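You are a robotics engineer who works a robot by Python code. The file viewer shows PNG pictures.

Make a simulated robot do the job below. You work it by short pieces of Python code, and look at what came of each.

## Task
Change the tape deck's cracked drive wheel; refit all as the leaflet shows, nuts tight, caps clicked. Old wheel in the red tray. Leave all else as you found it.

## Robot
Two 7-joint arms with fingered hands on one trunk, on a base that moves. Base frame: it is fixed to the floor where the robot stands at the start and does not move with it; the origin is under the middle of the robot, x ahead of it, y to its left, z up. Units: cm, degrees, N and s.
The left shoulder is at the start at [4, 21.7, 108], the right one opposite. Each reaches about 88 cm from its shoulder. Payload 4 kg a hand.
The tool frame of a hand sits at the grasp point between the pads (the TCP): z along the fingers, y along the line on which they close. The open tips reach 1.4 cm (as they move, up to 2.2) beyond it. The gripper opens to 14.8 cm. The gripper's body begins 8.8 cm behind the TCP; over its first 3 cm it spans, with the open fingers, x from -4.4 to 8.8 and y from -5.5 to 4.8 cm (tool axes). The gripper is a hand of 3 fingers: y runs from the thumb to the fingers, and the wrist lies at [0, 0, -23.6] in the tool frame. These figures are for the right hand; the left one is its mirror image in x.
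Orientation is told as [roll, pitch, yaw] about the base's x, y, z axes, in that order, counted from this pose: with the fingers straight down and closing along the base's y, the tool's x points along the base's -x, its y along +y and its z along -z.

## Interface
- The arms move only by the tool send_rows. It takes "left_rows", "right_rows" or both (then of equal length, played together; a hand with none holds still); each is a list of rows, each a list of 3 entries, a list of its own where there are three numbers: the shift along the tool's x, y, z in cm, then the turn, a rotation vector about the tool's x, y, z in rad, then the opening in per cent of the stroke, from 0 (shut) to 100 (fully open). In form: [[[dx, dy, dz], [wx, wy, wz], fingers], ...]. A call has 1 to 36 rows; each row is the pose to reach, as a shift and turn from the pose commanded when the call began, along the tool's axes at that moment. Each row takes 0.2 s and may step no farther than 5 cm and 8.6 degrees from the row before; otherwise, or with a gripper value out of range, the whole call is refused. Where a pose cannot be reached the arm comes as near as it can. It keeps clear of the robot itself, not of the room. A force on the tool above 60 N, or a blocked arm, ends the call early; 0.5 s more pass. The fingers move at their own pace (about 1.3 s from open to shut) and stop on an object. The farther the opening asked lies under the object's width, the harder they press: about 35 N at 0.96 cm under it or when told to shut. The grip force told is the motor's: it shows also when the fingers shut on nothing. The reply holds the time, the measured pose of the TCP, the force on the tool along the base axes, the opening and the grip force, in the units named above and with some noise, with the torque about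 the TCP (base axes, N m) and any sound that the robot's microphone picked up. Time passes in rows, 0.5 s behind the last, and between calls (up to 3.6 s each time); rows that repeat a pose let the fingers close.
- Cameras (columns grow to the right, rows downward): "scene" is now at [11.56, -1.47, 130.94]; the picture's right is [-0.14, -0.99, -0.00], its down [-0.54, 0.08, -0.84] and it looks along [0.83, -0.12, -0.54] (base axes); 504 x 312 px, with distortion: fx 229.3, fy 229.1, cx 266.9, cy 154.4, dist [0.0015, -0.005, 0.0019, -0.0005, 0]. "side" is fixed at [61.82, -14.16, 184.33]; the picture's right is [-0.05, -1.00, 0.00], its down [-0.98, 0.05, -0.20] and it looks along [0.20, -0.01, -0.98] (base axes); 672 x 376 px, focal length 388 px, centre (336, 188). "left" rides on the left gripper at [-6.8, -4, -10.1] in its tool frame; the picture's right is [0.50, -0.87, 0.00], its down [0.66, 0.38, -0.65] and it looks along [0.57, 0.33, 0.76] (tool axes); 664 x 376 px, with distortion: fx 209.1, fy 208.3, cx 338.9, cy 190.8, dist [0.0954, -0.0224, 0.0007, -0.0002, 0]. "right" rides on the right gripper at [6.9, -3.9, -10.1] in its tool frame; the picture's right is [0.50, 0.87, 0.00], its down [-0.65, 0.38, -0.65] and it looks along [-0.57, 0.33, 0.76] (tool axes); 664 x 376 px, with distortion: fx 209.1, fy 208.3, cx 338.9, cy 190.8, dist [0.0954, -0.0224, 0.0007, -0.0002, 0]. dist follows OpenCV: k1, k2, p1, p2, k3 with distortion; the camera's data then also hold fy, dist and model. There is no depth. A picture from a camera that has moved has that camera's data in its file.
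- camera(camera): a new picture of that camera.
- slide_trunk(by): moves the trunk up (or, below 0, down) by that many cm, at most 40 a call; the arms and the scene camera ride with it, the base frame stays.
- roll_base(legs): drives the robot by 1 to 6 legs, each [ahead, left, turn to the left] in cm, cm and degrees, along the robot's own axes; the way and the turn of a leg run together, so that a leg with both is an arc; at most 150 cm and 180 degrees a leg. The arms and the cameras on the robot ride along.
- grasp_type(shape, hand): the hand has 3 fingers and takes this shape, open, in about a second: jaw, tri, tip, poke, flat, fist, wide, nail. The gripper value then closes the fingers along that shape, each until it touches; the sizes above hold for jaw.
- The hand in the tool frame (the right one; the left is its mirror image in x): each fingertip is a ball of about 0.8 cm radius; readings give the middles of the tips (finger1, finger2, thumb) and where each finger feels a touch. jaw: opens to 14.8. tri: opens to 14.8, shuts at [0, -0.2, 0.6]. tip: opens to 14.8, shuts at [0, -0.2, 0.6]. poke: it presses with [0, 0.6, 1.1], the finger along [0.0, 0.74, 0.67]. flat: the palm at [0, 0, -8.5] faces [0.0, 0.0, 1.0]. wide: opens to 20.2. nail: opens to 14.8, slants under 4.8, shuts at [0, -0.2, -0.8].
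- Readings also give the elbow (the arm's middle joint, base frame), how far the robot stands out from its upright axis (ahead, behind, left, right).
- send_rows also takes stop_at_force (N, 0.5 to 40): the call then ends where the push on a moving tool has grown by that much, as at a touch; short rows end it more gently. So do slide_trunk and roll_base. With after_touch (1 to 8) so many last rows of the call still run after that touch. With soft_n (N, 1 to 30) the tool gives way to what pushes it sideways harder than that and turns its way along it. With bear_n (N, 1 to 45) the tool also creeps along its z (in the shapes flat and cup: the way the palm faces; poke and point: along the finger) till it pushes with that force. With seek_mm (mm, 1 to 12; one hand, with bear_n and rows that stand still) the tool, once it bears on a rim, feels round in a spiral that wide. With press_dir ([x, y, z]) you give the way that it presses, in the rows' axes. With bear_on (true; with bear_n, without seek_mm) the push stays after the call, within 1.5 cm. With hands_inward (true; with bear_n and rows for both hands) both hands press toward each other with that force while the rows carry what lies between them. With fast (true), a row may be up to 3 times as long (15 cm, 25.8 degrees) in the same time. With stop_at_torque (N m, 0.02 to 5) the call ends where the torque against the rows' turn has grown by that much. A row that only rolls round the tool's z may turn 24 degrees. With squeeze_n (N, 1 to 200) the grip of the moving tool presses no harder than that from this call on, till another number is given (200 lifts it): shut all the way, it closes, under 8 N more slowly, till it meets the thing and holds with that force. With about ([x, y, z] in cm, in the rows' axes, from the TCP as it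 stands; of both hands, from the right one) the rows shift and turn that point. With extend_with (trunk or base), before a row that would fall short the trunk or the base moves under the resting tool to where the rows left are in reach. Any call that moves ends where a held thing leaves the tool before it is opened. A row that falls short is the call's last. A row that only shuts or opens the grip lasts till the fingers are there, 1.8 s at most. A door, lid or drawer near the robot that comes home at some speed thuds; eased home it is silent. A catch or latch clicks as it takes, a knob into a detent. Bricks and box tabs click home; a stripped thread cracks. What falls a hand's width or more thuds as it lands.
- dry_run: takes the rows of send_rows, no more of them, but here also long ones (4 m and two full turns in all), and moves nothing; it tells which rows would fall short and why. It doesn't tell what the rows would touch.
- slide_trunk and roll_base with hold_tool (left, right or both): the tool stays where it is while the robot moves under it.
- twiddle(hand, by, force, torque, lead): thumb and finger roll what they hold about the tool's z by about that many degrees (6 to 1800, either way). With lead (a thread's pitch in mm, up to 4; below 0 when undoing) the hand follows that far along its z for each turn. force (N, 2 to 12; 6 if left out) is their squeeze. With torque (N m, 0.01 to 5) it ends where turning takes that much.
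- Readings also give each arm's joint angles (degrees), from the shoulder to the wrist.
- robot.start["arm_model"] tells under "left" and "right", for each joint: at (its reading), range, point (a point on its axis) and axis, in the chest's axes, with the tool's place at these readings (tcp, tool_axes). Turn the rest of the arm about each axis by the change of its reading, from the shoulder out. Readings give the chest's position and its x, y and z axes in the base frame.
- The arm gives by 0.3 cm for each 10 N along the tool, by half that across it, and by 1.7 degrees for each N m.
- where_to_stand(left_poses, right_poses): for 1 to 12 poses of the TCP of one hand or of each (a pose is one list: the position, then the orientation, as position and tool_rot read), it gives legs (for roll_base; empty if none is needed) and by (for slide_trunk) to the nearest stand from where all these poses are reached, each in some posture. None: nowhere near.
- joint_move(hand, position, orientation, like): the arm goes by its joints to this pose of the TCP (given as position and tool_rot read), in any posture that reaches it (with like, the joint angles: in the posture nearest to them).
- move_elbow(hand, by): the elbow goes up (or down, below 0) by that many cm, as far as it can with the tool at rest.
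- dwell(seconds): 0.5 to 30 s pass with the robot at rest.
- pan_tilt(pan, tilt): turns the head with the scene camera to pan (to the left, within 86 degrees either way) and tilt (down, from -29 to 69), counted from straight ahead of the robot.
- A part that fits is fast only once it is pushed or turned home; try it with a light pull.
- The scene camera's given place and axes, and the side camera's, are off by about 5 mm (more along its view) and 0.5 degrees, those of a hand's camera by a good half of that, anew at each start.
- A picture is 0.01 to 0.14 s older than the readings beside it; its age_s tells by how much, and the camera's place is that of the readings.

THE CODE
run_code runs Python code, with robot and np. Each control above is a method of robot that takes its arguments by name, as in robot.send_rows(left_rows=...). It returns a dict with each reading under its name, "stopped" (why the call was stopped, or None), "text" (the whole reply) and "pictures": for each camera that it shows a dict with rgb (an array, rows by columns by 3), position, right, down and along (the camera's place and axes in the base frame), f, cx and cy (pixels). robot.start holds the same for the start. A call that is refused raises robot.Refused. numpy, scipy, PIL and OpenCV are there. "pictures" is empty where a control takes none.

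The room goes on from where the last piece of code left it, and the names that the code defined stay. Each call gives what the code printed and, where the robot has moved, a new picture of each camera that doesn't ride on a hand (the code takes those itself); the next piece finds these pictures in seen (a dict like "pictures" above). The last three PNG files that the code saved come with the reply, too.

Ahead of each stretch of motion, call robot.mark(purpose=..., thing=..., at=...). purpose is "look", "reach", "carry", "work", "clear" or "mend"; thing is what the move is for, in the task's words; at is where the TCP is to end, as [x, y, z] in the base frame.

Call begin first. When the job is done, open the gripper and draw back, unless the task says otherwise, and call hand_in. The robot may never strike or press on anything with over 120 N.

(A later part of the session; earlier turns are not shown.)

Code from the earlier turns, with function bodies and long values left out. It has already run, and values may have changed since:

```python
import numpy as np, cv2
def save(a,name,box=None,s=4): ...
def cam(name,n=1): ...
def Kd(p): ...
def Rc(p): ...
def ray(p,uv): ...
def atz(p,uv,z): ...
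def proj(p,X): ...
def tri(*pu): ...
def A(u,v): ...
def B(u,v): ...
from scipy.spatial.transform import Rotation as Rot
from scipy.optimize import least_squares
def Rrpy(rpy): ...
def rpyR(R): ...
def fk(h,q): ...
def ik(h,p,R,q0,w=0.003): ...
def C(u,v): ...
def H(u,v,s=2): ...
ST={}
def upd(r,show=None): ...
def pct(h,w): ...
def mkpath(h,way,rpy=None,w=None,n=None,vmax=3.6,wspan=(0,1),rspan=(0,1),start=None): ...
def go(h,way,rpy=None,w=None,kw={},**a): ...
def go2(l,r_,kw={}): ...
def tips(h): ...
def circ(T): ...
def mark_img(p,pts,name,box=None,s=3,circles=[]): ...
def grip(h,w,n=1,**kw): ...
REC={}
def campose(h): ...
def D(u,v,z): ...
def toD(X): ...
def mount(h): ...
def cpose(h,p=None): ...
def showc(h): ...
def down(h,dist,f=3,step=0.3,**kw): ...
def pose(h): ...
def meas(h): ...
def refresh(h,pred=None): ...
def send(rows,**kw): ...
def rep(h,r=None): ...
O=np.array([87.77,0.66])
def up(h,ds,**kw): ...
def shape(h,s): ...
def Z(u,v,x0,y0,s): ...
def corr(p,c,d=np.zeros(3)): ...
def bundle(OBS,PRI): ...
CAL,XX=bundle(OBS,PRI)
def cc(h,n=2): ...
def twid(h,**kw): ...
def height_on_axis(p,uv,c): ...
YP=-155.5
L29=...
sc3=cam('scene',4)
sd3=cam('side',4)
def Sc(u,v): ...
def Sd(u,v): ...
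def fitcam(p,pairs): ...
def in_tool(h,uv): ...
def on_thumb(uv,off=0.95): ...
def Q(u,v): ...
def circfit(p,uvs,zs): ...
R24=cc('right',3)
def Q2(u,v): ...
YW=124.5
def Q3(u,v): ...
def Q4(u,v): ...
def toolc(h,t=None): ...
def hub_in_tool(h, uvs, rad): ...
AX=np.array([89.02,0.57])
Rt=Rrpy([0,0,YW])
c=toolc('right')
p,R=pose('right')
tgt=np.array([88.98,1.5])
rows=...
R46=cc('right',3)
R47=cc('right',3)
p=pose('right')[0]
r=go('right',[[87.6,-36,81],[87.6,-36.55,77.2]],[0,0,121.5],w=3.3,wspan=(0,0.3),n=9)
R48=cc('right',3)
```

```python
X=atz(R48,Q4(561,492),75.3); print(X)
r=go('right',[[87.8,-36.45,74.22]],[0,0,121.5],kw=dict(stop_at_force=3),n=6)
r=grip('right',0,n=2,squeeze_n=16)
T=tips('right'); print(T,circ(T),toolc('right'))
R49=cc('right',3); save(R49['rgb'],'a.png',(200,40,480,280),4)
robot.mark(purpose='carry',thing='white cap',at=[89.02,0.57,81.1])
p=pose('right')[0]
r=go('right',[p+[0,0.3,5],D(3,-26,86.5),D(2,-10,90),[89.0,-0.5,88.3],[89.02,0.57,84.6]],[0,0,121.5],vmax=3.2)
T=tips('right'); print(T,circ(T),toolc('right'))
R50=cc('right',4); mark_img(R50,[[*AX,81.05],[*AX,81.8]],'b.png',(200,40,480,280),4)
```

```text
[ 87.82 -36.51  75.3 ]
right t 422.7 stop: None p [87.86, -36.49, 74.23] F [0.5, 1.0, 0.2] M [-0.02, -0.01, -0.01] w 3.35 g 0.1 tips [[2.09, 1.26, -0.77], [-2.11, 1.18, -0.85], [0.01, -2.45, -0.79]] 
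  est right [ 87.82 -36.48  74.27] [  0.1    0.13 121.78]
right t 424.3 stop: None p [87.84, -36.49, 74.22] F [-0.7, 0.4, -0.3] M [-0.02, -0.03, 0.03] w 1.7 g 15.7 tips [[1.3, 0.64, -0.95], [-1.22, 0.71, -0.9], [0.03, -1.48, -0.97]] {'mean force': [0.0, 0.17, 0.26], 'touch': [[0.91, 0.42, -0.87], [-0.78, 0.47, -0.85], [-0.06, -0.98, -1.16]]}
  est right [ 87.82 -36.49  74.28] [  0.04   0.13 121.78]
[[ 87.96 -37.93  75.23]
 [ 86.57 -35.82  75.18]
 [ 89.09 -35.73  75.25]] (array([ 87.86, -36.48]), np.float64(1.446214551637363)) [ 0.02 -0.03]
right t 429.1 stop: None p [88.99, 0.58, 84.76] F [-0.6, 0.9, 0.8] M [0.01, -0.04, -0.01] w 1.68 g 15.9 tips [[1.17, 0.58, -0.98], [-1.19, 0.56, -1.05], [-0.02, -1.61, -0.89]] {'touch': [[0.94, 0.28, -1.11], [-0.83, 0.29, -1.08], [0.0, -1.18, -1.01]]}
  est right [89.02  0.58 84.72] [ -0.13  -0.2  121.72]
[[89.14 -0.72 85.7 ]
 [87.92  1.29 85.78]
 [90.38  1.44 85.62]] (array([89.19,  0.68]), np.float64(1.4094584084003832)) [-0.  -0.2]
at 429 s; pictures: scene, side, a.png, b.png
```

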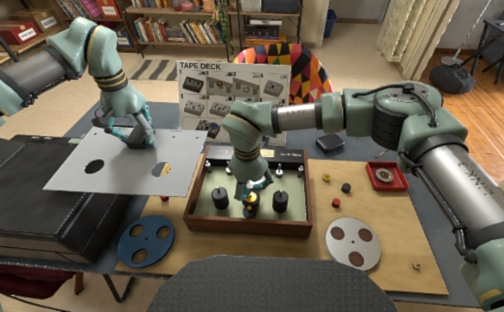

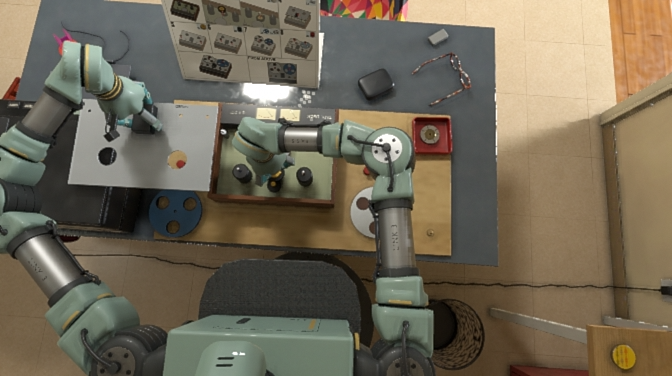

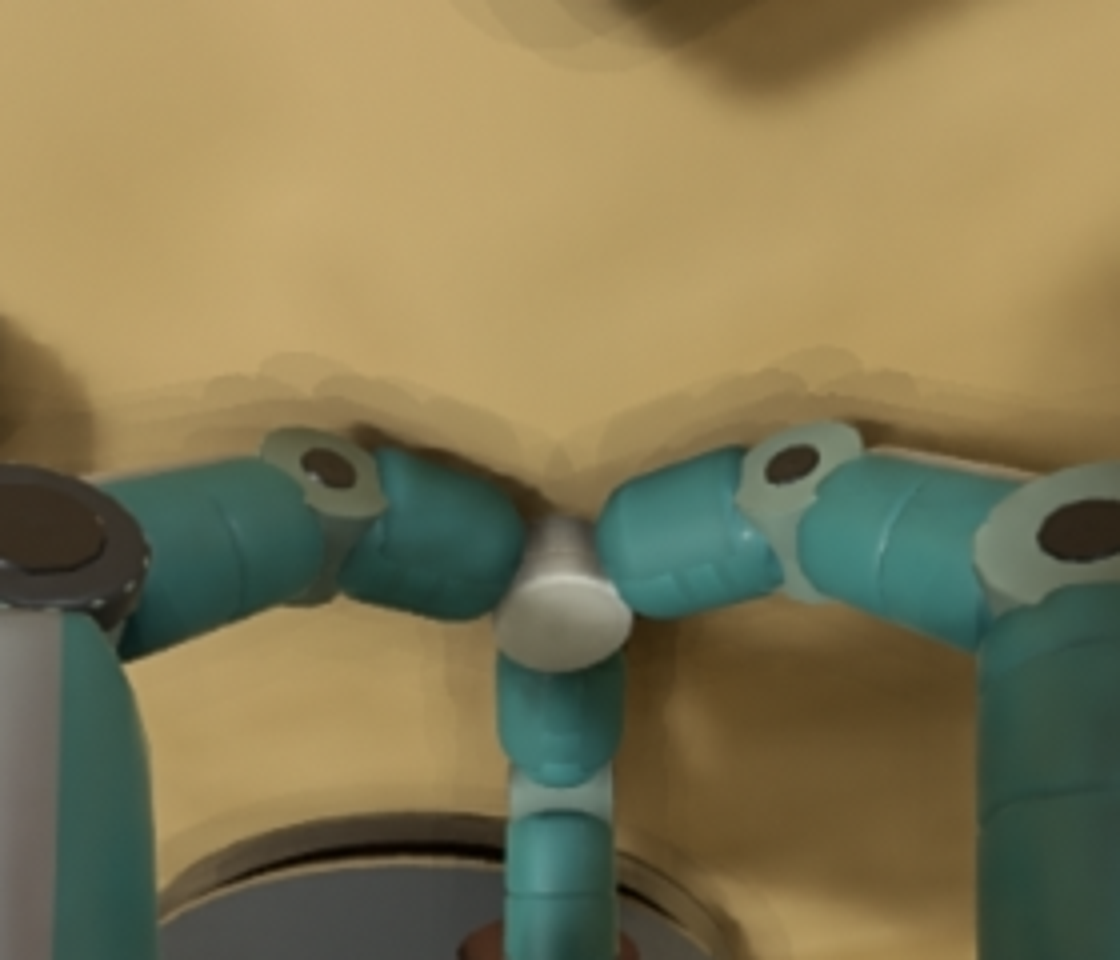

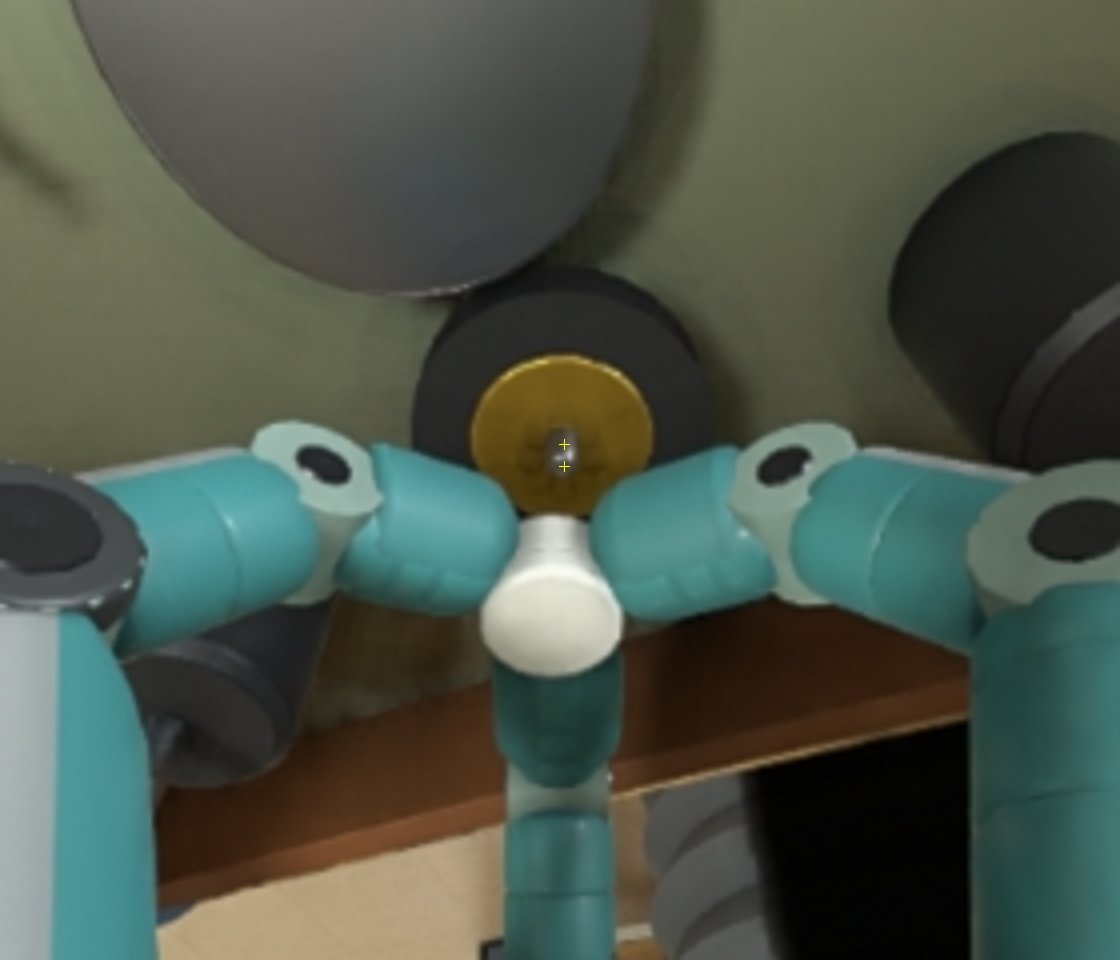

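```python
robot.mark(purpose='work',thing='white cap',at=[88.85,0.47,81.0])
tgt=np.array([88.85,0.47])
r=go('right',[[*tgt,82.5]],[0,0,121.6],n=4)
print(toolc('right'))
p,R=pose('right')
rows=[[list(R.T@(np.r_[tgt,z]-p)),[0,0,0],0] for z in (82.25,82.0,81.8,81.6,81.45,81.3,81.15,81.0,80.85,80.7)]
r=send({'right':rows},stop_at_force=6)
R51=cc('right',3); save(R51['rgb'],'a.png',(200,40,480,280),4)
```

```text
right t 430.9 stop: None p [88.73, 0.41, 82.49] F [-0.3, -0.1, -0.1] M [0.01, 0.02, 0.01] w 1.66 g 15.4 tips [[1.23, 0.6, -0.98], [-1.19, 0.56, -1.05], [-0.02, -1.61, -0.89]] {'touch': [[0.96, 0.33, -1.13], [-0.81, 0.33, -1.13], [0.03, -1.1, -1.13]]}
  est right [88.81  0.45 82.46] [ -0.02  -0.19 121.29]
[ 0.03 -0.18]
right t 433.1 stop: None p [88.87, 0.46, 81.0] F [-0.6, 0.3, 5.2] M [0.03, -0.01, 0.01] w 1.69 g 15.8 tips [[1.16, 0.64, -1.0], [-1.19, 0.56, -1.05], [-0.02, -1.65, -0.98]] {'touch': [[0.87, 0.39, -0.94], [-0.93, 0.42, -0.93], [0.04, -1.26, -0.97]]}
  est right [88.88  0.48 80.87] [ -0.02  -0.18 121.35]
at 433 s; pictures: scene, side, a.png
```

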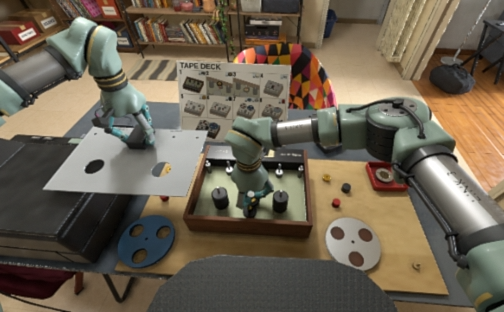

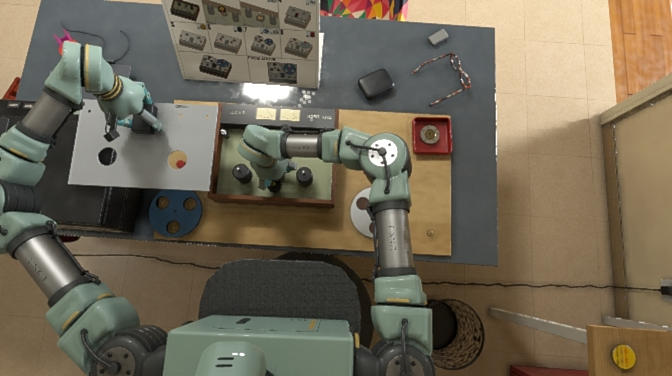

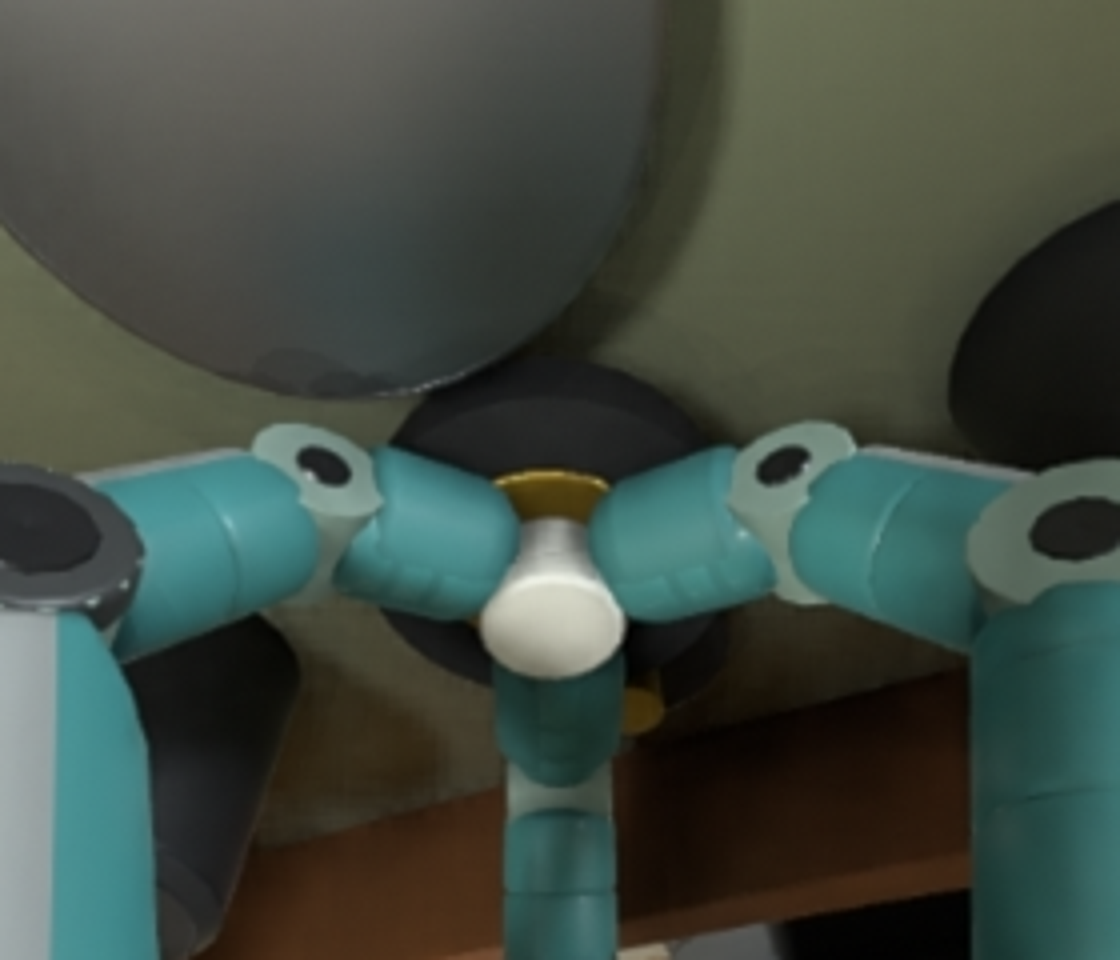

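```python
r=send({'right':[[[0,0,d],[0,0,0],0] for d in (0.1,0.2,0.3,0.4,0.5,0.6)]},stop_at_force=14,squeeze_n=25)
R52=cc('right',3); save(R52['rgb'],'a.png',(200,40,480,280),4)
```

```text
right t 434.5 stop: None p [88.78, 0.36, 80.76] F [-2.0, -0.3, 16.2] M [0.03, -0.01, 0.0] w 1.74 g 24.9 tips [[1.25, 0.57, -1.18], [-1.19, 0.56, -1.05], [-0.02, -1.65, -0.98]] {'touch': [[0.87, 0.36, -1.0], [-0.92, 0.35, -0.98], [-0.01, -1.22, -0.97]]}
  est right [88.83  0.42 80.78] [ -0.23  -0.23 121.31]
at 435 s; pictures: scene, side, a.png
```

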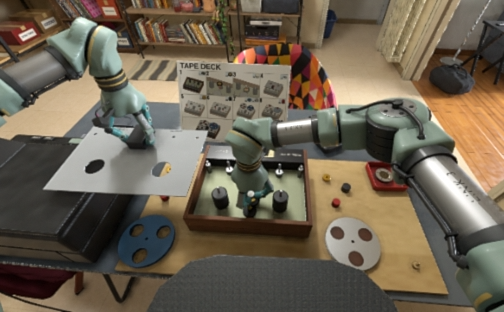

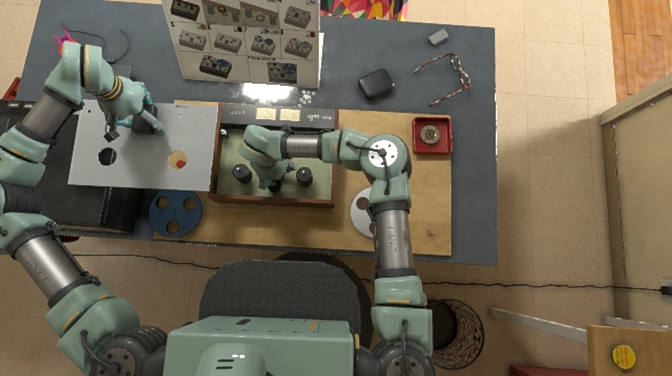

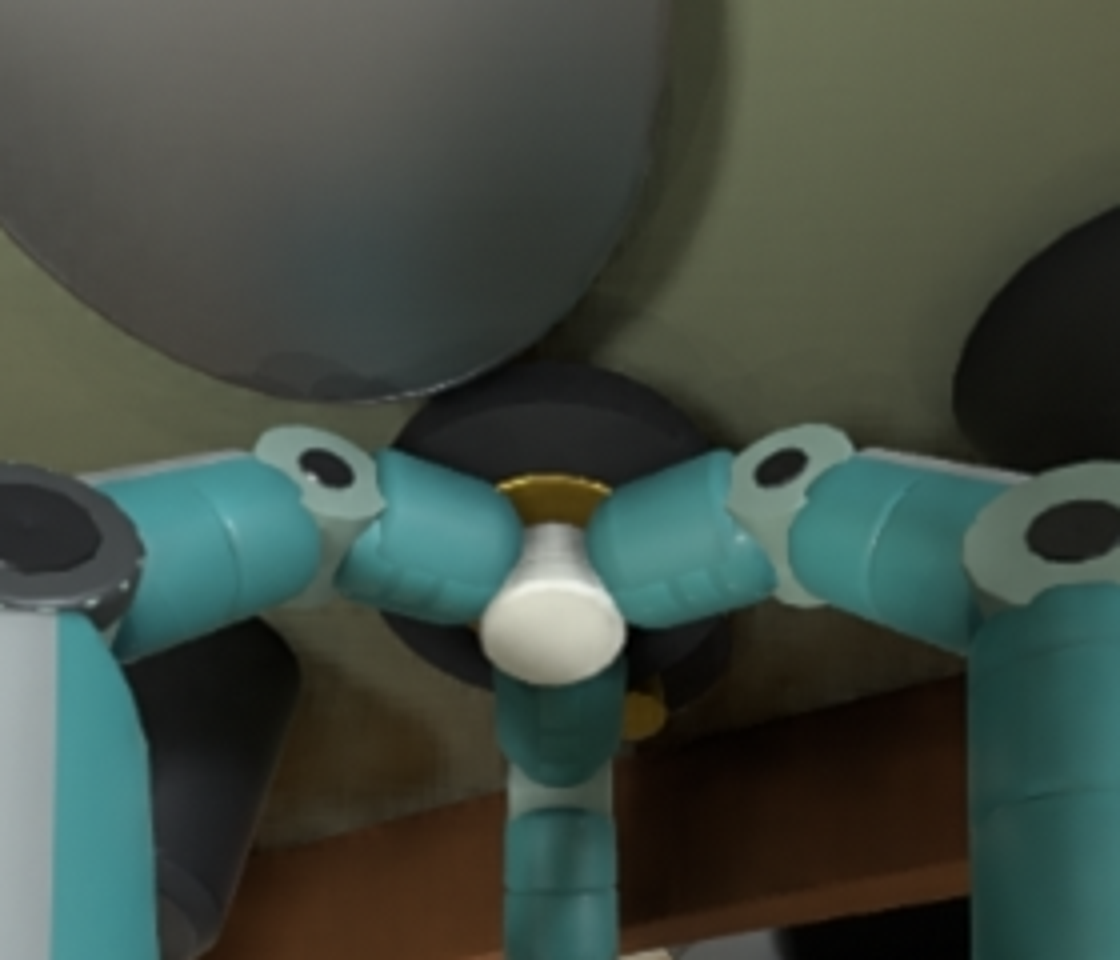

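```python
r=send({'right':[[[0,0,d],[0,0,0],0] for d in (0.1,0.2,0.3,0.4,0.45)]},stop_at_force=12,squeeze_n=30)
R53=cc('right',3); save(R53['rgb'],'a.png',(200,40,480,280),4)
```

```text
right t 435.7 stop: None p [88.86, 0.46, 80.69] F [-0.7, -0.6, 22.0] M [0.06, -0.03, 0.04] w 1.85 g 30.6 tips [[1.12, 0.63, -1.25], [-1.07, 0.75, -1.27], [-0.03, -1.54, -1.15]] {'touch': [[0.92, 0.47, -1.13], [-0.87, 0.5, -1.05], [-0.04, -1.29, -1.06]]}
  est right [88.83  0.43 80.68] [ -0.47  -0.27 121.3 ]
at 436 s; pictures: scene, side, a.png
```

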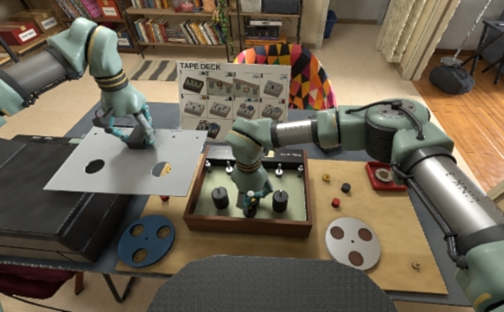

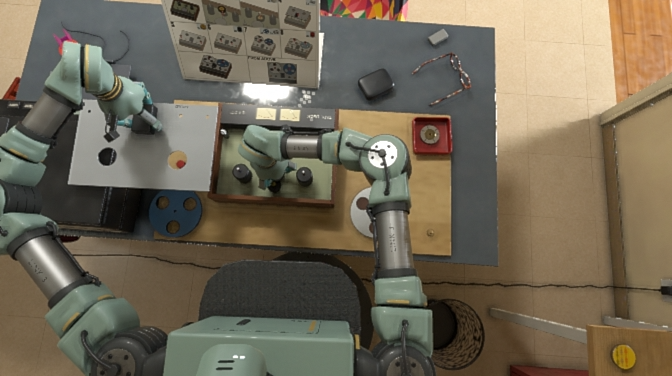

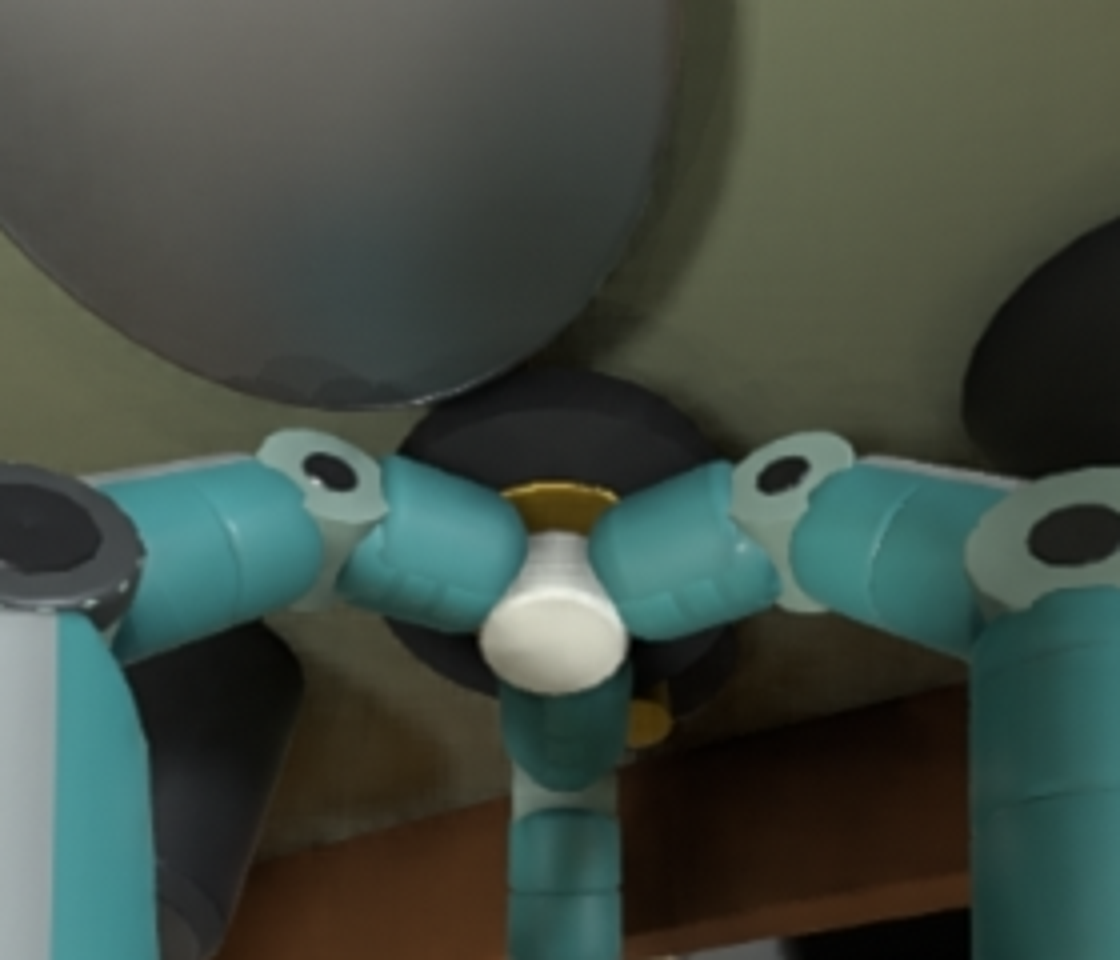

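```python
o=pct('right',3.0)
rows=[[[0,0,-0.6],[0,0,0],0],[[0,0,-0.75],[0,0,0],o],[[0,0,-0.8],[0,0,0],o],[[0,0,-0.9],[0,0,0],o],[[0,0,-1.6],[0,0,0],o],[[0,0,-2.5],[0,0,0],o],[[0,0,-3.0],[0,0,0],o]]
r=send({'right':rows})
R54=cc('right',3); save(R54['rgb'],'a.png',(240,60,440,260),5)
print(height_on_axis(R24,Q2(510,597),AX))
```

```text
right t 437.6 stop: None p [88.81, 0.39, 82.7] F [-0.5, 0.3, -0.3] M [0.03, 0.01, 0.01] w 2.9 g 0.1 tips [[1.93, 1.05, -0.79], [-1.88, 1.07, -0.8], [-0.02, -2.32, -0.81]] 
  est right [88.88  0.4  82.64] [ -0.01  -0.1  121.28]
[89.01  0.54 82.06]
at 438 s; pictures: scene, side, a.png
```

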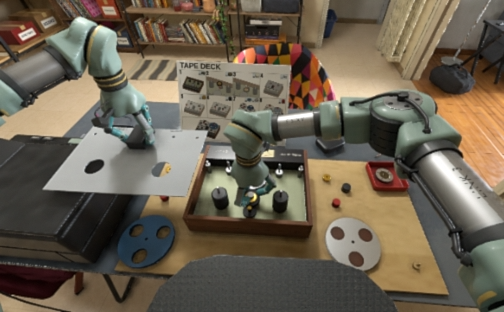

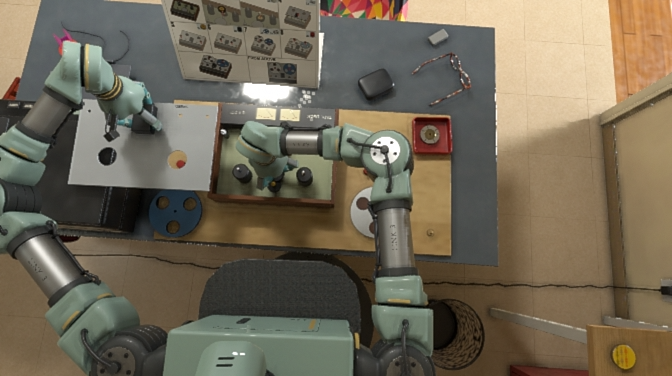

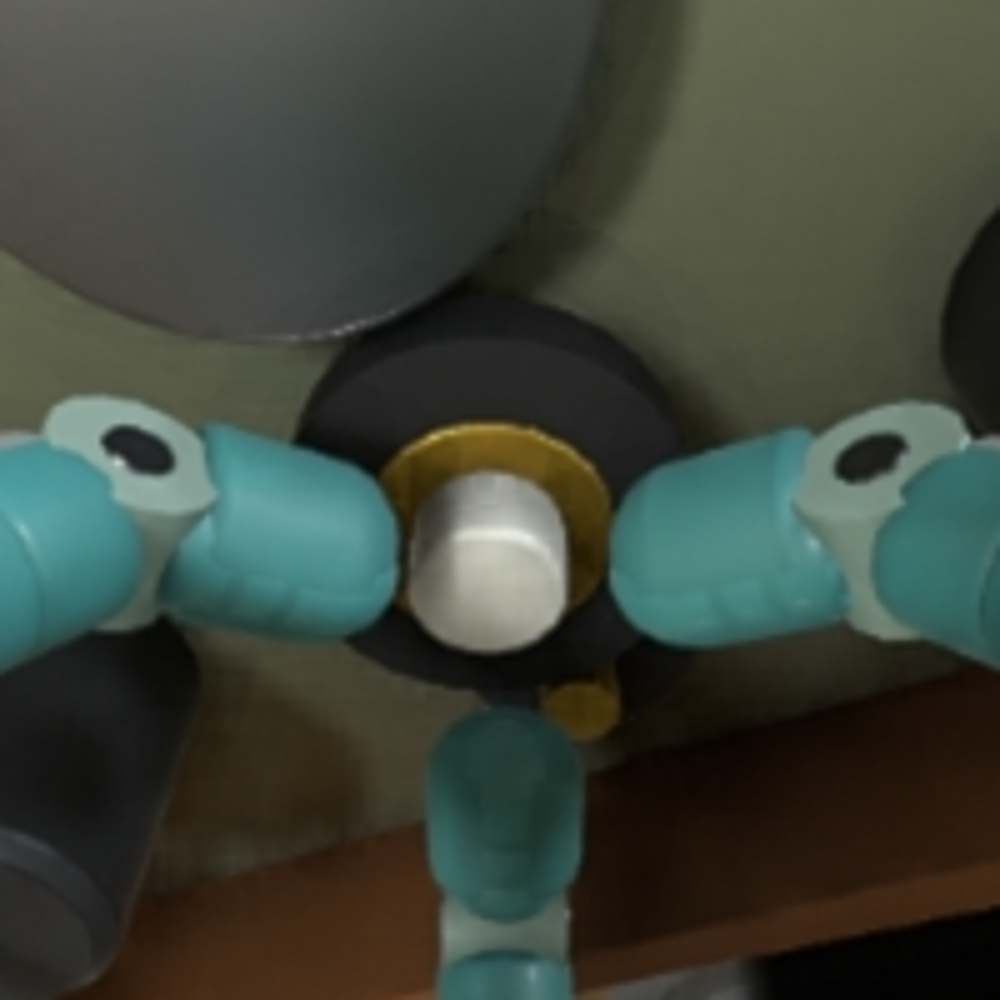

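```python
p,R=pose('right'); tgt=np.array([89.03,0.56])
rows=[[list(R.T@(np.r_[tgt,82.7]-p)),[0,0,0],0]]*3+[[list(R.T@(np.r_[tgt,z]-p)),[0,0,0],0] for z in (82.5,82.3,82.15,82.0,81.85,81.7,81.55,81.4,81.25,81.1)]
r=send({'right':rows},stop_at_force=18,squeeze_n=20)
R55=cc('right',3); save(R55['rgb'],'a.png',(240,60,440,260),5)
```

```text
right t 440.6 stop: stopped in row 13 (right hand): the force on the tool changed by as much as was asked; the commanded pose now lies on the row's line, as far along as the tool got p [88.9, 0.61, 82.41] F [-1.4, -0.1, 2.8] M [0.02, 0.03, -0.01] w 0.0 g 20.1 tips [[0.61, 0.26, -0.91], [-0.51, 0.25, -0.88], [0.0, -0.56, -0.88]] {'heard': 'snap', 'stopped in row 13 (right hand)': "the force on the tool changed by as much as was asked; the commanded pose now lies on the row's line, as far along as the tool got"}
  est right [88.94  0.67 82.46] [ -0.01  -0.31 121.23]
at 441 s; pictures: scene, side, a.png
```

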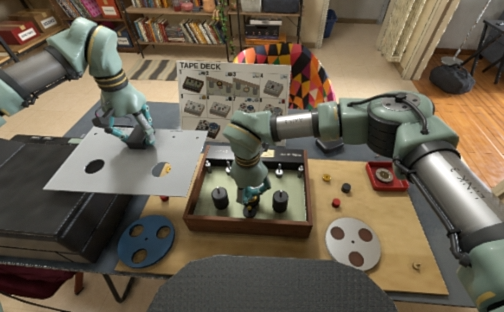

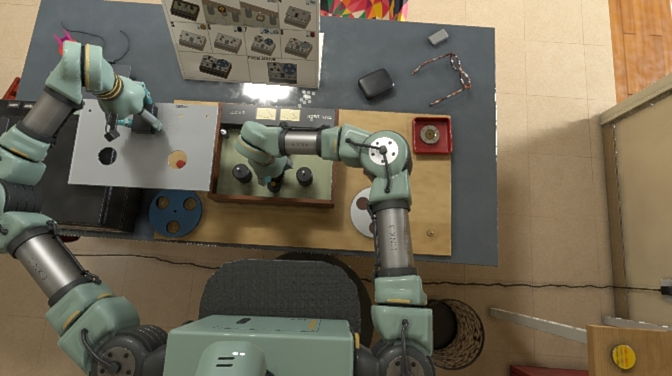

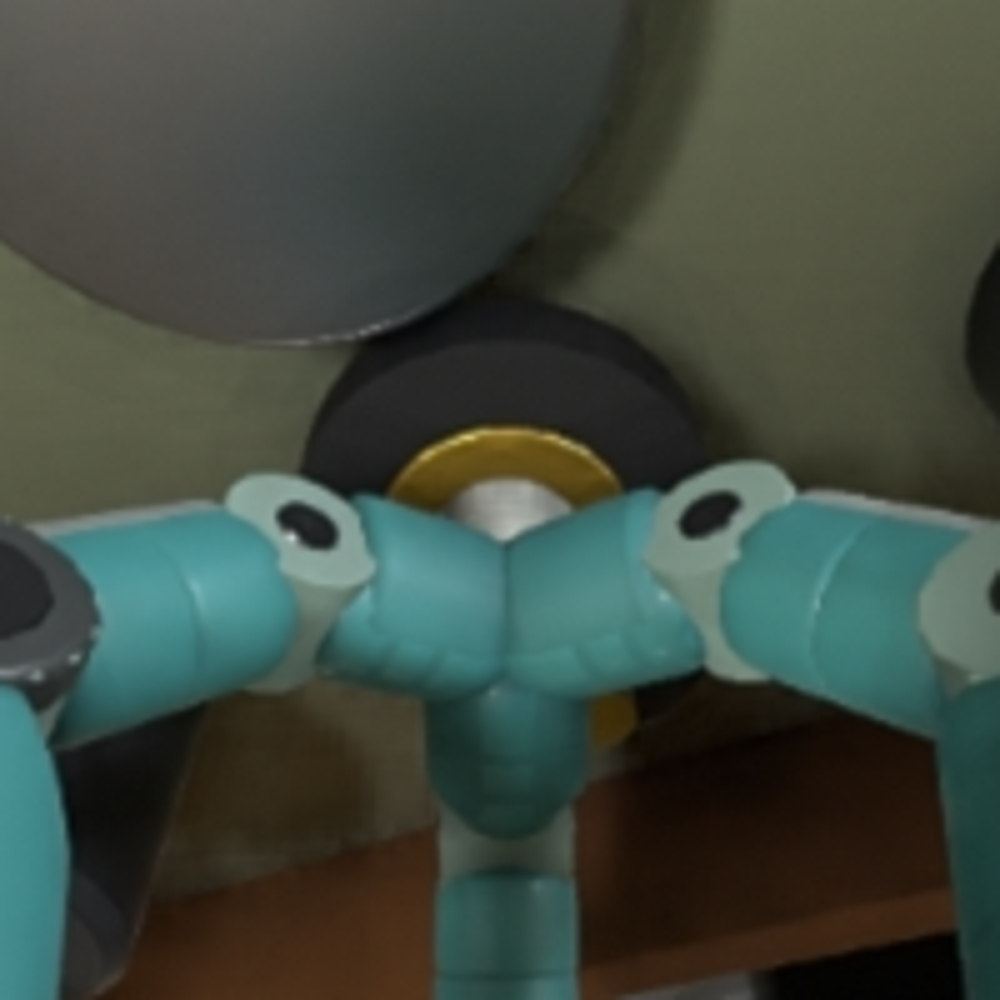

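```python
robot.mark(purpose='clear',thing='white cap',at=list(D(10,-28,90)))
p=pose('right')[0]
r=go('right',[p+[0,0,4]],[0,0,121.5],w=3.5,wspan=(0.3,1),n=4)
R56=cc('right',3); save(R56['rgb'],'a.png',(240,40,440,240),4)
assert r['stopped'] is None
r=go('right',[D(1.6,-2,89.3),D(4,-12,91),D(11,-29,89)],[0,0,144],w=4.2)
assert r['stopped'] is None
sd7=corr(cam('side',6),CAL['side']); save(sd7['rgb'],'c.png',(200,90,360,220),6)
robot.mark(purpose='carry',thing='top plate',at=list(REC['plate']['p']))
r=go('left',[D(9.3,15,96),D(9.35,3,94.5),D(9.4,0.07,90.6)],[0,0,YP],vmax=2.6)
L33=cc('left',6); save(L33['rgb'],'b.png',None,2)
sc8=corr(cam('scene',6),CAL['scene']); sd8=corr(cam('side',6),CAL['side']); R57=cc('right',4)
```

```text
right t 442.0 stop: None p [88.77, 0.57, 86.27] F [-0.1, -0.1, 0.6] M [-0.04, 0.01, 0.01] w 3.24 g 0.1 tips [[2.18, 1.27, -0.75], [-2.25, 1.34, -0.85], [0.02, -2.61, -0.83]] 
  est right [88.87  0.6  86.35] [ -0.12   0.45 121.87]
right t 445.4 stop: None p [95.95, -29.39, 88.83] F [-0.7, -0.2, -0.7] M [0.0, 0.0, 0.0] w 3.98 g 0.0 tips [[2.43, 1.5, -0.84], [-2.51, 1.42, -0.77], [0.04, -2.79, -0.82]] 
  est right [ 95.96 -29.35  88.93] [ -0.06  -0.13 143.76]
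left t 450.1 stop: None p [97.09, -0.16, 90.62] F [-0.5, 0.0, -5.6] M [-0.04, -0.25, 0.01] w 5.31 g 29.8 tips [[-2.85, 1.48, 0.53], [3.23, 1.77, 0.6], [0.03, -3.18, 0.56]] {'touch': [[-2.62, 1.05, 0.47], [2.85, 1.47, 0.53], [-0.18, -2.74, 0.52]]}
  est left [97.07 -0.14 90.6 ] [   0.2    -0.08 -155.51]
at 450 s; pictures: scene, side, a.png, c.png, b.png
```

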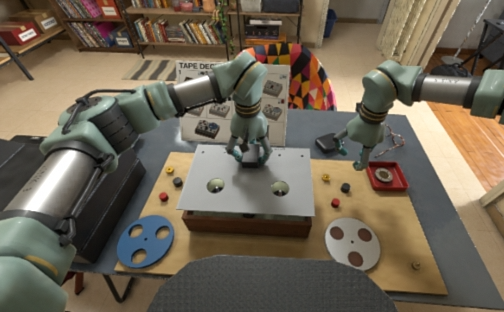

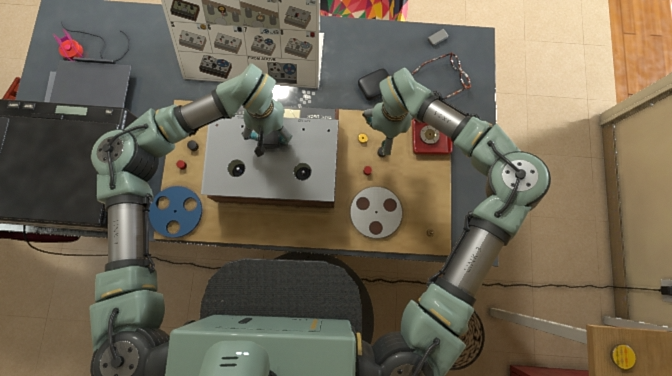

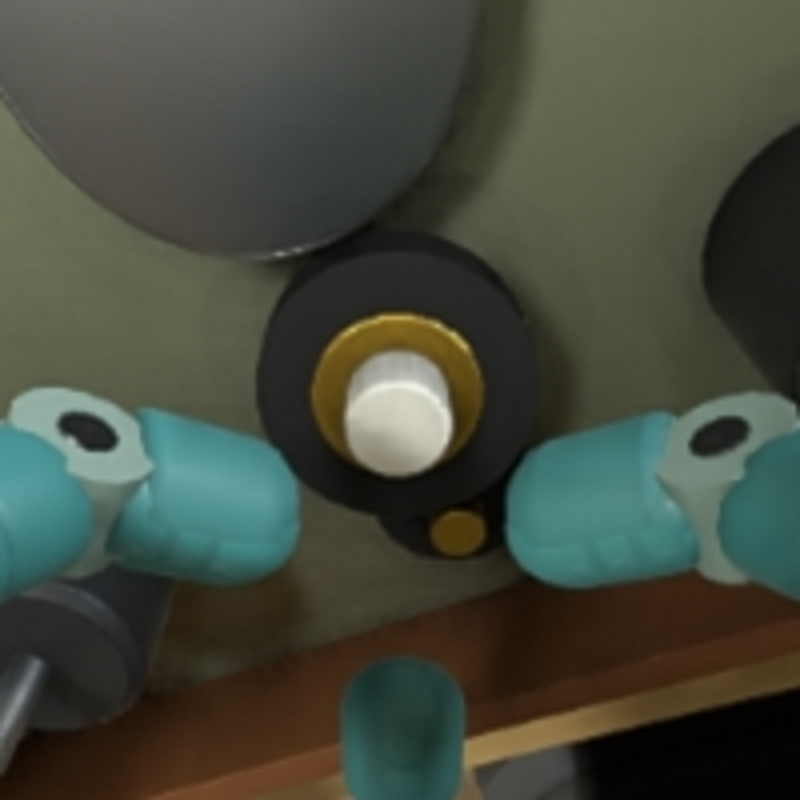

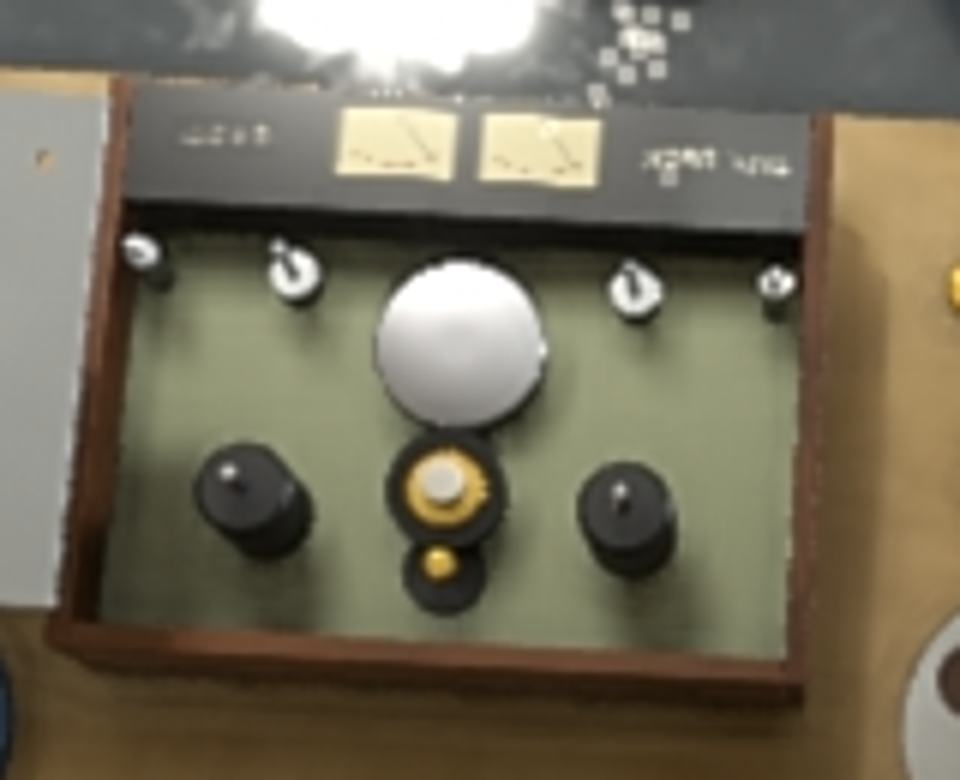

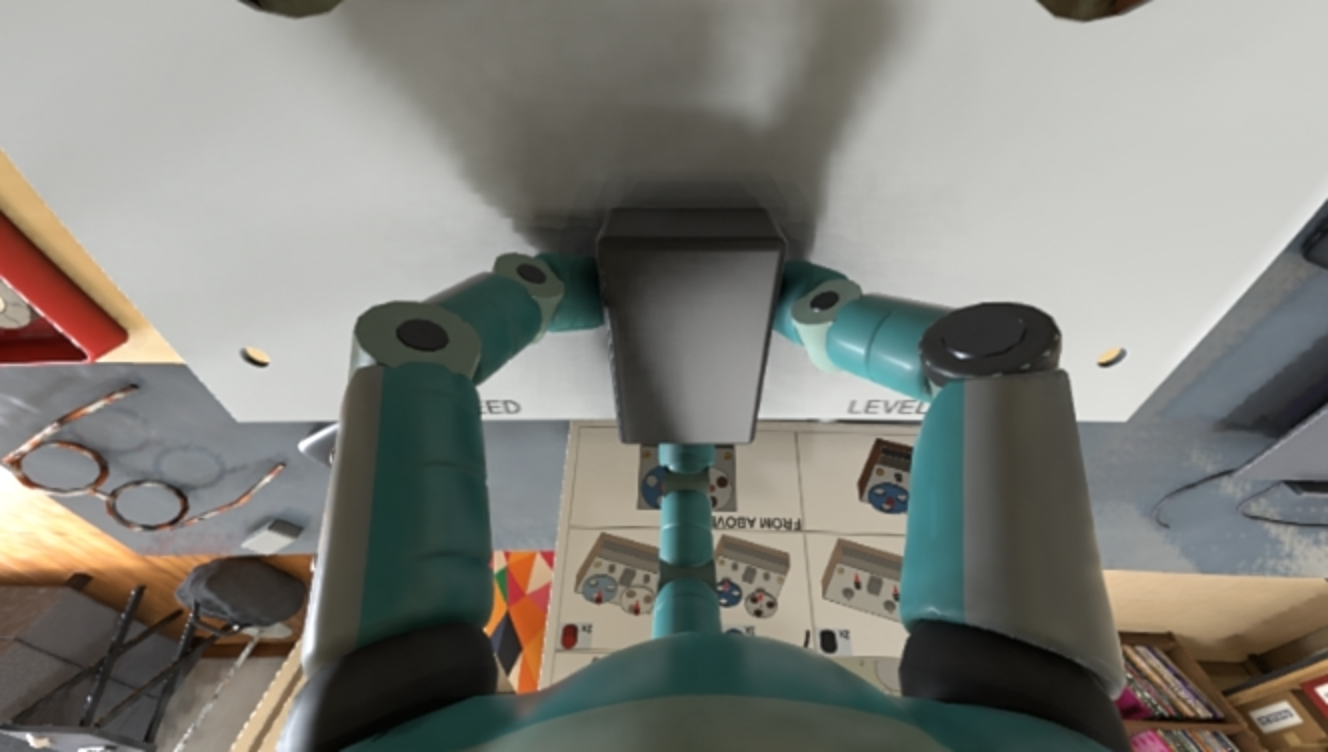

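```python
from scipy.ndimage import map_coordinates
def samp(img,pts): return np.stack([map_coordinates(img[...,c].astype(float),[pts[:,1],pts[:,0]],order=1,mode='nearest') for c in range(3)],1)
PC=D(9.2,0,83.0)
def Tm(x,X): return PC+x[:3]+(np.atleast_2d(X)-PC)@Rot.from_rotvec(np.radians(x[3:])).as_matrix().T
ZP=82.95
EDG={'far':(D(14.3,-16.8,ZP),D(14.3,16.8,ZP)),'near':(D(-7.1,-16.8,ZP),D(-7.1,16.8,ZP)),'L':(D(-7.1,16.8,ZP),D(14.3,16.8,ZP)),'R':(D(-7.1,-16.8,ZP),D(14.3,-16.8,ZP))}
def edge_pts(p,x,name,w=5,n=70):
    a,b=EDG[name]; out=[]; img=p['rgb']; Hh,W=img.shape[:2]
    for t in np.linspace(0.03,0.97,n):
        X=a+(b-a)*t; cen=D(3.6,0,ZP)
        u0=proj(p,Tm(x,X)); u1=proj(p,Tm(x,X+(b-a)*0.01)); ui=proj(p,Tm(x,X+(cen-X)*0.03))
        if not(7<u0[0]<W-7 and 7<u0[1]<Hh-7): continue
        if (Tm(x,X)[0]-p['position'])@p['along']<3: continue
        tg=(u1-u0)/np.linalg.norm(u1-u0); nn=np.array([tg[1],-tg[0]]); nn*=-np.sign(nn@(ui-u0))
        s=np.arange(-w,w+.01,.1); c=samp(img,u0+s[:,None]*nn); c0=c[:10].mean(0)
        if c0.max()-c0.min()>16 or c0.mean()<135 or c[:10].std(0).max()>4: continue
        d=np.linalg.norm(c-c0,axis=1)
        if d.max()<45: continue
        i0=np.argmax(d>30); pk=d[i0:i0+18].max(); i=np.argmax(d>pk/2)
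        out.append((t,u0+s[i]*nn))
    return out
def resid(p,x,name,pts):
    a,b=EDG[name]; r_=[]
    for t,uv in pts:
        X=a+(b-a)*t; u0,u1,ui=proj(p,Tm(x,[X,X+(b-a)*0.01,X+(D(3.6,0,ZP)-X)*0.03]))
        tg=(u1-u0)/np.linalg.norm(u1-u0); nn=np.array([tg[1],-tg[0]]); nn*=-np.sign(nn@(ui-u0)); r_.append((uv-u0)@nn)
    return np.array(r_)
REF={'left':L29,'scene':corr(sc3,CAL['scene']),'side':corr(sd3,CAL['side'])}
BIAS={}
for k,p in REF.items():
    for e in EDG:
        pts=edge_pts(p,np.zeros(6),e,w=6 if k=='left' else 3.5)
        if len(pts)>=6:
            rr_=resid(p,np.zeros(6),e,pts); t=np.array([q[0] for q in pts]); s=least_squares(lambda c:c[0]+c[1]*(t-.5)-rr_,[0,0],loss='soft_l1',f_scale=.2)
            BIAS[k,e]=s.x; print(k,e,len(pts),s.x,np.median(abs(s.fun)).round(2))
def fitplate(cur,x0):
    x=np.array(x0,float)
    for it in range(3):
        P_={ke:edge_pts(cur[ke[0]],x,ke[1],w=6 if ke[0]=='left' else 3.5) for ke in BIAS if ke[0] in cur}
        P_={k:v for k,v in P_.items() if len(v)>=4}
        def f(x,det=False):
            o={ke:resid(cur[ke[0]],x,ke[1],pts)-(BIAS[ke][0]+BIAS[ke][1]*(np.array([q[0] for q in pts])-.5)) for ke,pts in P_.items()}
            return o if det else np.concatenate(list(o.values()))
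        x=least_squares(f,x,loss='soft_l1',f_scale=.25).x
    print({k:(len(v),round(float(np.median(v)),2)) for k,v in f(x,True).items()}); print('x',x)
    for nm,X in [('studL',D(11.25,14.5,ZP)),('studR',D(11.25,-14.5,ZP)),('nearmid',D(-7.1,0,ZP))]:
        d=Tm(x,X)[0]-X; print(nm,'du,dv,dz',np.r_[toD(np.r_[O+d[:2],0]),d[2]])
    return x
xp=fitplate({'left':L33,'scene':sc8,'side':sd8},[0,0,5.7,0,0,0])
xl=fitplate({'left':L33},xp)
```

```text
left L 26 [ 1.62 -1.9 ] 0.04
left R 30 [-3.55  3.34] 0.1
scene far 34 [-0.29 -0.25] 0.1
scene near 50 [0.57 0.73] 0.08
scene L 70 [0.27 0.35] 0.07
scene R 70 [ 0.04 -0.88] 0.06
side far 25 [-0.14 -0.33] 0.09
side near 35 [0.51 0.47] 0.08
side L 58 [0.56 0.36] 0.1
side R 65 [ 0.57 -0.38] 0.11
{('left', 'L'): (27, 0.04), ('left', 'R'): (30, 0.03), ('scene', 'far'): (35, -0.11), ('scene', 'near'): (50, -0.1), ('scene', 'L'): (70, -0.07), ('scene', 'R'): (70, 0.07), ('side', 'far'): (26, -0.17), ('side', 'near'): (37, -0.01), ('side', 'L'): (62, -0.03), ('side', 'R'): (70, -0.1)}
x [-0.19  0.1   5.7  -0.85 -3.12 -0.07]
studL du,dv,dz [-0.18  0.08  5.68]
studR du,dv,dz [-0.22  0.08  5.96]
nearmid du,dv,dz [-0.17  0.1   4.8 ]
{('left', 'L'): (24, 0.0)}
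x [  1.18   0.31  15.42 -29.91  -1.04   0.09]
studL du,dv,dz [ 1.38 -1.46  8.39]
studR du,dv,dz [ 0.92  2.34 22.73]
nearmid du,dv,dz [ 1.19  0.1  14.37]
at 450 s; pictures: none, as the robot has not moved
```

```python
def WN(k,e): return (3.5,220) if (k,e)==('left','far') else ((6,70) if k=='left' else (3.5,70))
pts=edge_pts(L29,np.zeros(6),'far',*WN('left','far')); rr_=resid(L29,np.zeros(6),'far',pts); t=np.array([q[0] for q in pts]); print(len(pts),t.round(2),rr_.round(1))
s=least_squares(lambda c:c[0]+c[1]*(t-.5)-rr_,[0,0],loss='soft_l1',f_scale=.2); BIAS['left','far']=s.x; print(s.x)
def fitplate(cur,x0):
    x=np.array(x0,float)
    for it in range(3):
        P_={ke:edge_pts(cur[ke[0]],x,ke[1],*WN(*ke)) for ke in BIAS if ke[0] in cur}
        P_={k:v for k,v in P_.items() if len(v)>=4}
        def f(x,det=False):
            o={ke:resid(cur[ke[0]],x,ke[1],pts)-(BIAS[ke][0]+BIAS[ke][1]*(np.array([q[0] for q in pts])-.5)) for ke,pts in P_.items()}
            return o if det else np.concatenate(list(o.values()))
        x=least_squares(f,x,loss='soft_l1',f_scale=.25).x
    print({k:(len(v),round(float(np.median(v)),2)) for k,v in f(x,True).items()}); print('x',x)
    for nm,X in [('studL',D(11.25,14.5,ZP)),('studR',D(11.25,-14.5,ZP)),('nearmid',D(-7.1,0,ZP))]:
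        d=Tm(x,X)[0]-X; print(nm,'du,dv,dz',np.r_[toD(np.r_[O+d[:2],0]),d[2]])
    return x
xp=fitplate({'left':L33,'scene':sc8,'side':sd8},xp)
def seat_pose(x):
    p,R=pose('left'); Rx=Rot.from_rotvec(np.radians(x[3:])).as_matrix()
    return PC+Rx.T@(p-PC-x[:3]), Rx.T@R
ps,Rs_=seat_pose(xp); print(ps,rpyR(Rs_))
```

```text
2 [0.74 0.75] [-1.2 -0.9]
[-18.15  69.89]
{('left', 'L'): (27, 0.03), ('left', 'R'): (30, 0.04), ('scene', 'far'): (35, -0.11), ('scene', 'near'): (50, -0.11), ('scene', 'L'): (70, -0.06), ('scene', 'R'): (70, 0.07), ('side', 'far'): (26, -0.18), ('side', 'near'): (37, -0.01), ('side', 'L'): (62, -0.02), ('side', 'R'): (70, -0.1)}
x [-0.19  0.1   5.7  -0.86 -3.12 -0.07]
studL du,dv,dz [-0.18  0.08  5.68]
studR du,dv,dz [-0.22  0.08  5.96]
nearmid du,dv,dz [-0.17  0.1   4.8 ]
[97.37 -0.27 84.88] [  -1.87   -2.56 -155.39]
at 450 s; pictures: none, as the robot has not moved
```

```python
def col_edge(img,cols,y0=203,y1=220):
    out=[]
    for c in cols:
        ys=np.arange(y0,y1,.1); v=samp(img,np.c_[np.full_like(ys,c),ys]); d=np.linalg.norm(v-v[:10].mean(0),axis=1)
        i0=np.argmax(d>22); pk=d[i0:i0+18].max(); out.append((c,ys[np.argmax(d>pk/2)]))
    return np.array(out)
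colsA=list(range(134,148,2)); colsB=list(range(540,552,2))
for p in (L29,L33): print(col_edge(p['rgb'],colsA)[:,1],col_edge(p['rgb'],colsB)[:,1])
def far_u(p,x):
    Rx=Rot.from_rotvec(np.radians(x[3:])).as_matrix(); out=[]
    for cols in (colsA,colsB):
        e=col_edge(p['rgb'],cols); uv=(np.median(e[:,0]),np.median(e[:,1])); o,v=ray(p,uv)
        o=PC+Rx.T@(o-PC-x[:3]); v=Rx.T@v; out.append(toD(o+v*(ZP-o[2])/v[2])[0])
    return np.array(out)
U0=far_u(L29,np.zeros(6)); print(U0,far_u(L33,xp))
BIAS.pop(('left','far'))
def fitplate(cur,x0):
    x=np.array(x0,float)
    for it in range(3):
        P_={ke:edge_pts(cur[ke[0]],x,ke[1],*WN(*ke)) for ke in BIAS if ke[0] in cur}
        P_={k:v for k,v in P_.items() if len(v)>=4}
        def f(x,det=False):
            o={ke:resid(cur[ke[0]],x,ke[1],pts)-(BIAS[ke][0]+BIAS[ke][1]*(np.array([q[0] for q in pts])-.5)) for ke,pts in P_.items()}
            o['farU']=np.repeat((far_u(cur['left'],x)-U0)*5,15)
            return o if det else np.concatenate(list(o.values()))
        x=least_squares(f,x,loss='soft_l1',f_scale=.25).x
    print({k:(len(v),round(float(np.median(v)),2)) for k,v in f(x,True).items()},far_u(cur['left'],x)-U0); print('x',x)
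    for nm,X in [('studL',D(11.25,14.5,ZP)),('studR',D(11.25,-14.5,ZP)),('nearmid',D(-7.1,0,ZP))]:
        d=Tm(x,X)[0]-X; print(nm,'du,dv,dz',np.r_[toD(np.r_[O+d[:2],0]),d[2]])
    return x
xp=fitplate({'left':L33,'scene':sc8,'side':sd8},xp)
ps,Rs_=seat_pose(xp); print(ps,rpyR(Rs_))
```

```text
[211.3 211.3 211.3 211.3 211.3 211.3 211.3] [212.9 212.8 212.8 212.8 213.  213.2]
[210.4 210.4 210.4 210.3 210.3 210.3 210.3] [210.2 210.2 210.3 210.3 210.3 210.3]
[13.6  13.68] [13.65 13.75]
{('left', 'L'): (27, 0.02), ('left', 'R'): (30, 0.0), ('scene', 'far'): (35, -0.2), ('scene', 'near'): (50, -0.04), ('scene', 'L'): (70, -0.06), ('scene', 'R'): (70, 0.07), ('side', 'far'): (25, -0.27), ('side', 'near'): (37, 0.08), ('side', 'L'): (62, -0.01), ('side', 'R'): (70, -0.09), 'farU': (30, 0.15)} [0.03 0.03]
x [-0.17  0.1   5.7  -0.86 -3.2  -0.08]
studL du,dv,dz [-0.16  0.08  5.68]
studR du,dv,dz [-0.21  0.08  5.96]
nearmid du,dv,dz [-0.15  0.1   4.78]
[97.35 -0.27 84.88] [  -1.91   -2.63 -155.38]
at 450 s; pictures: none, as the robot has not moved
```

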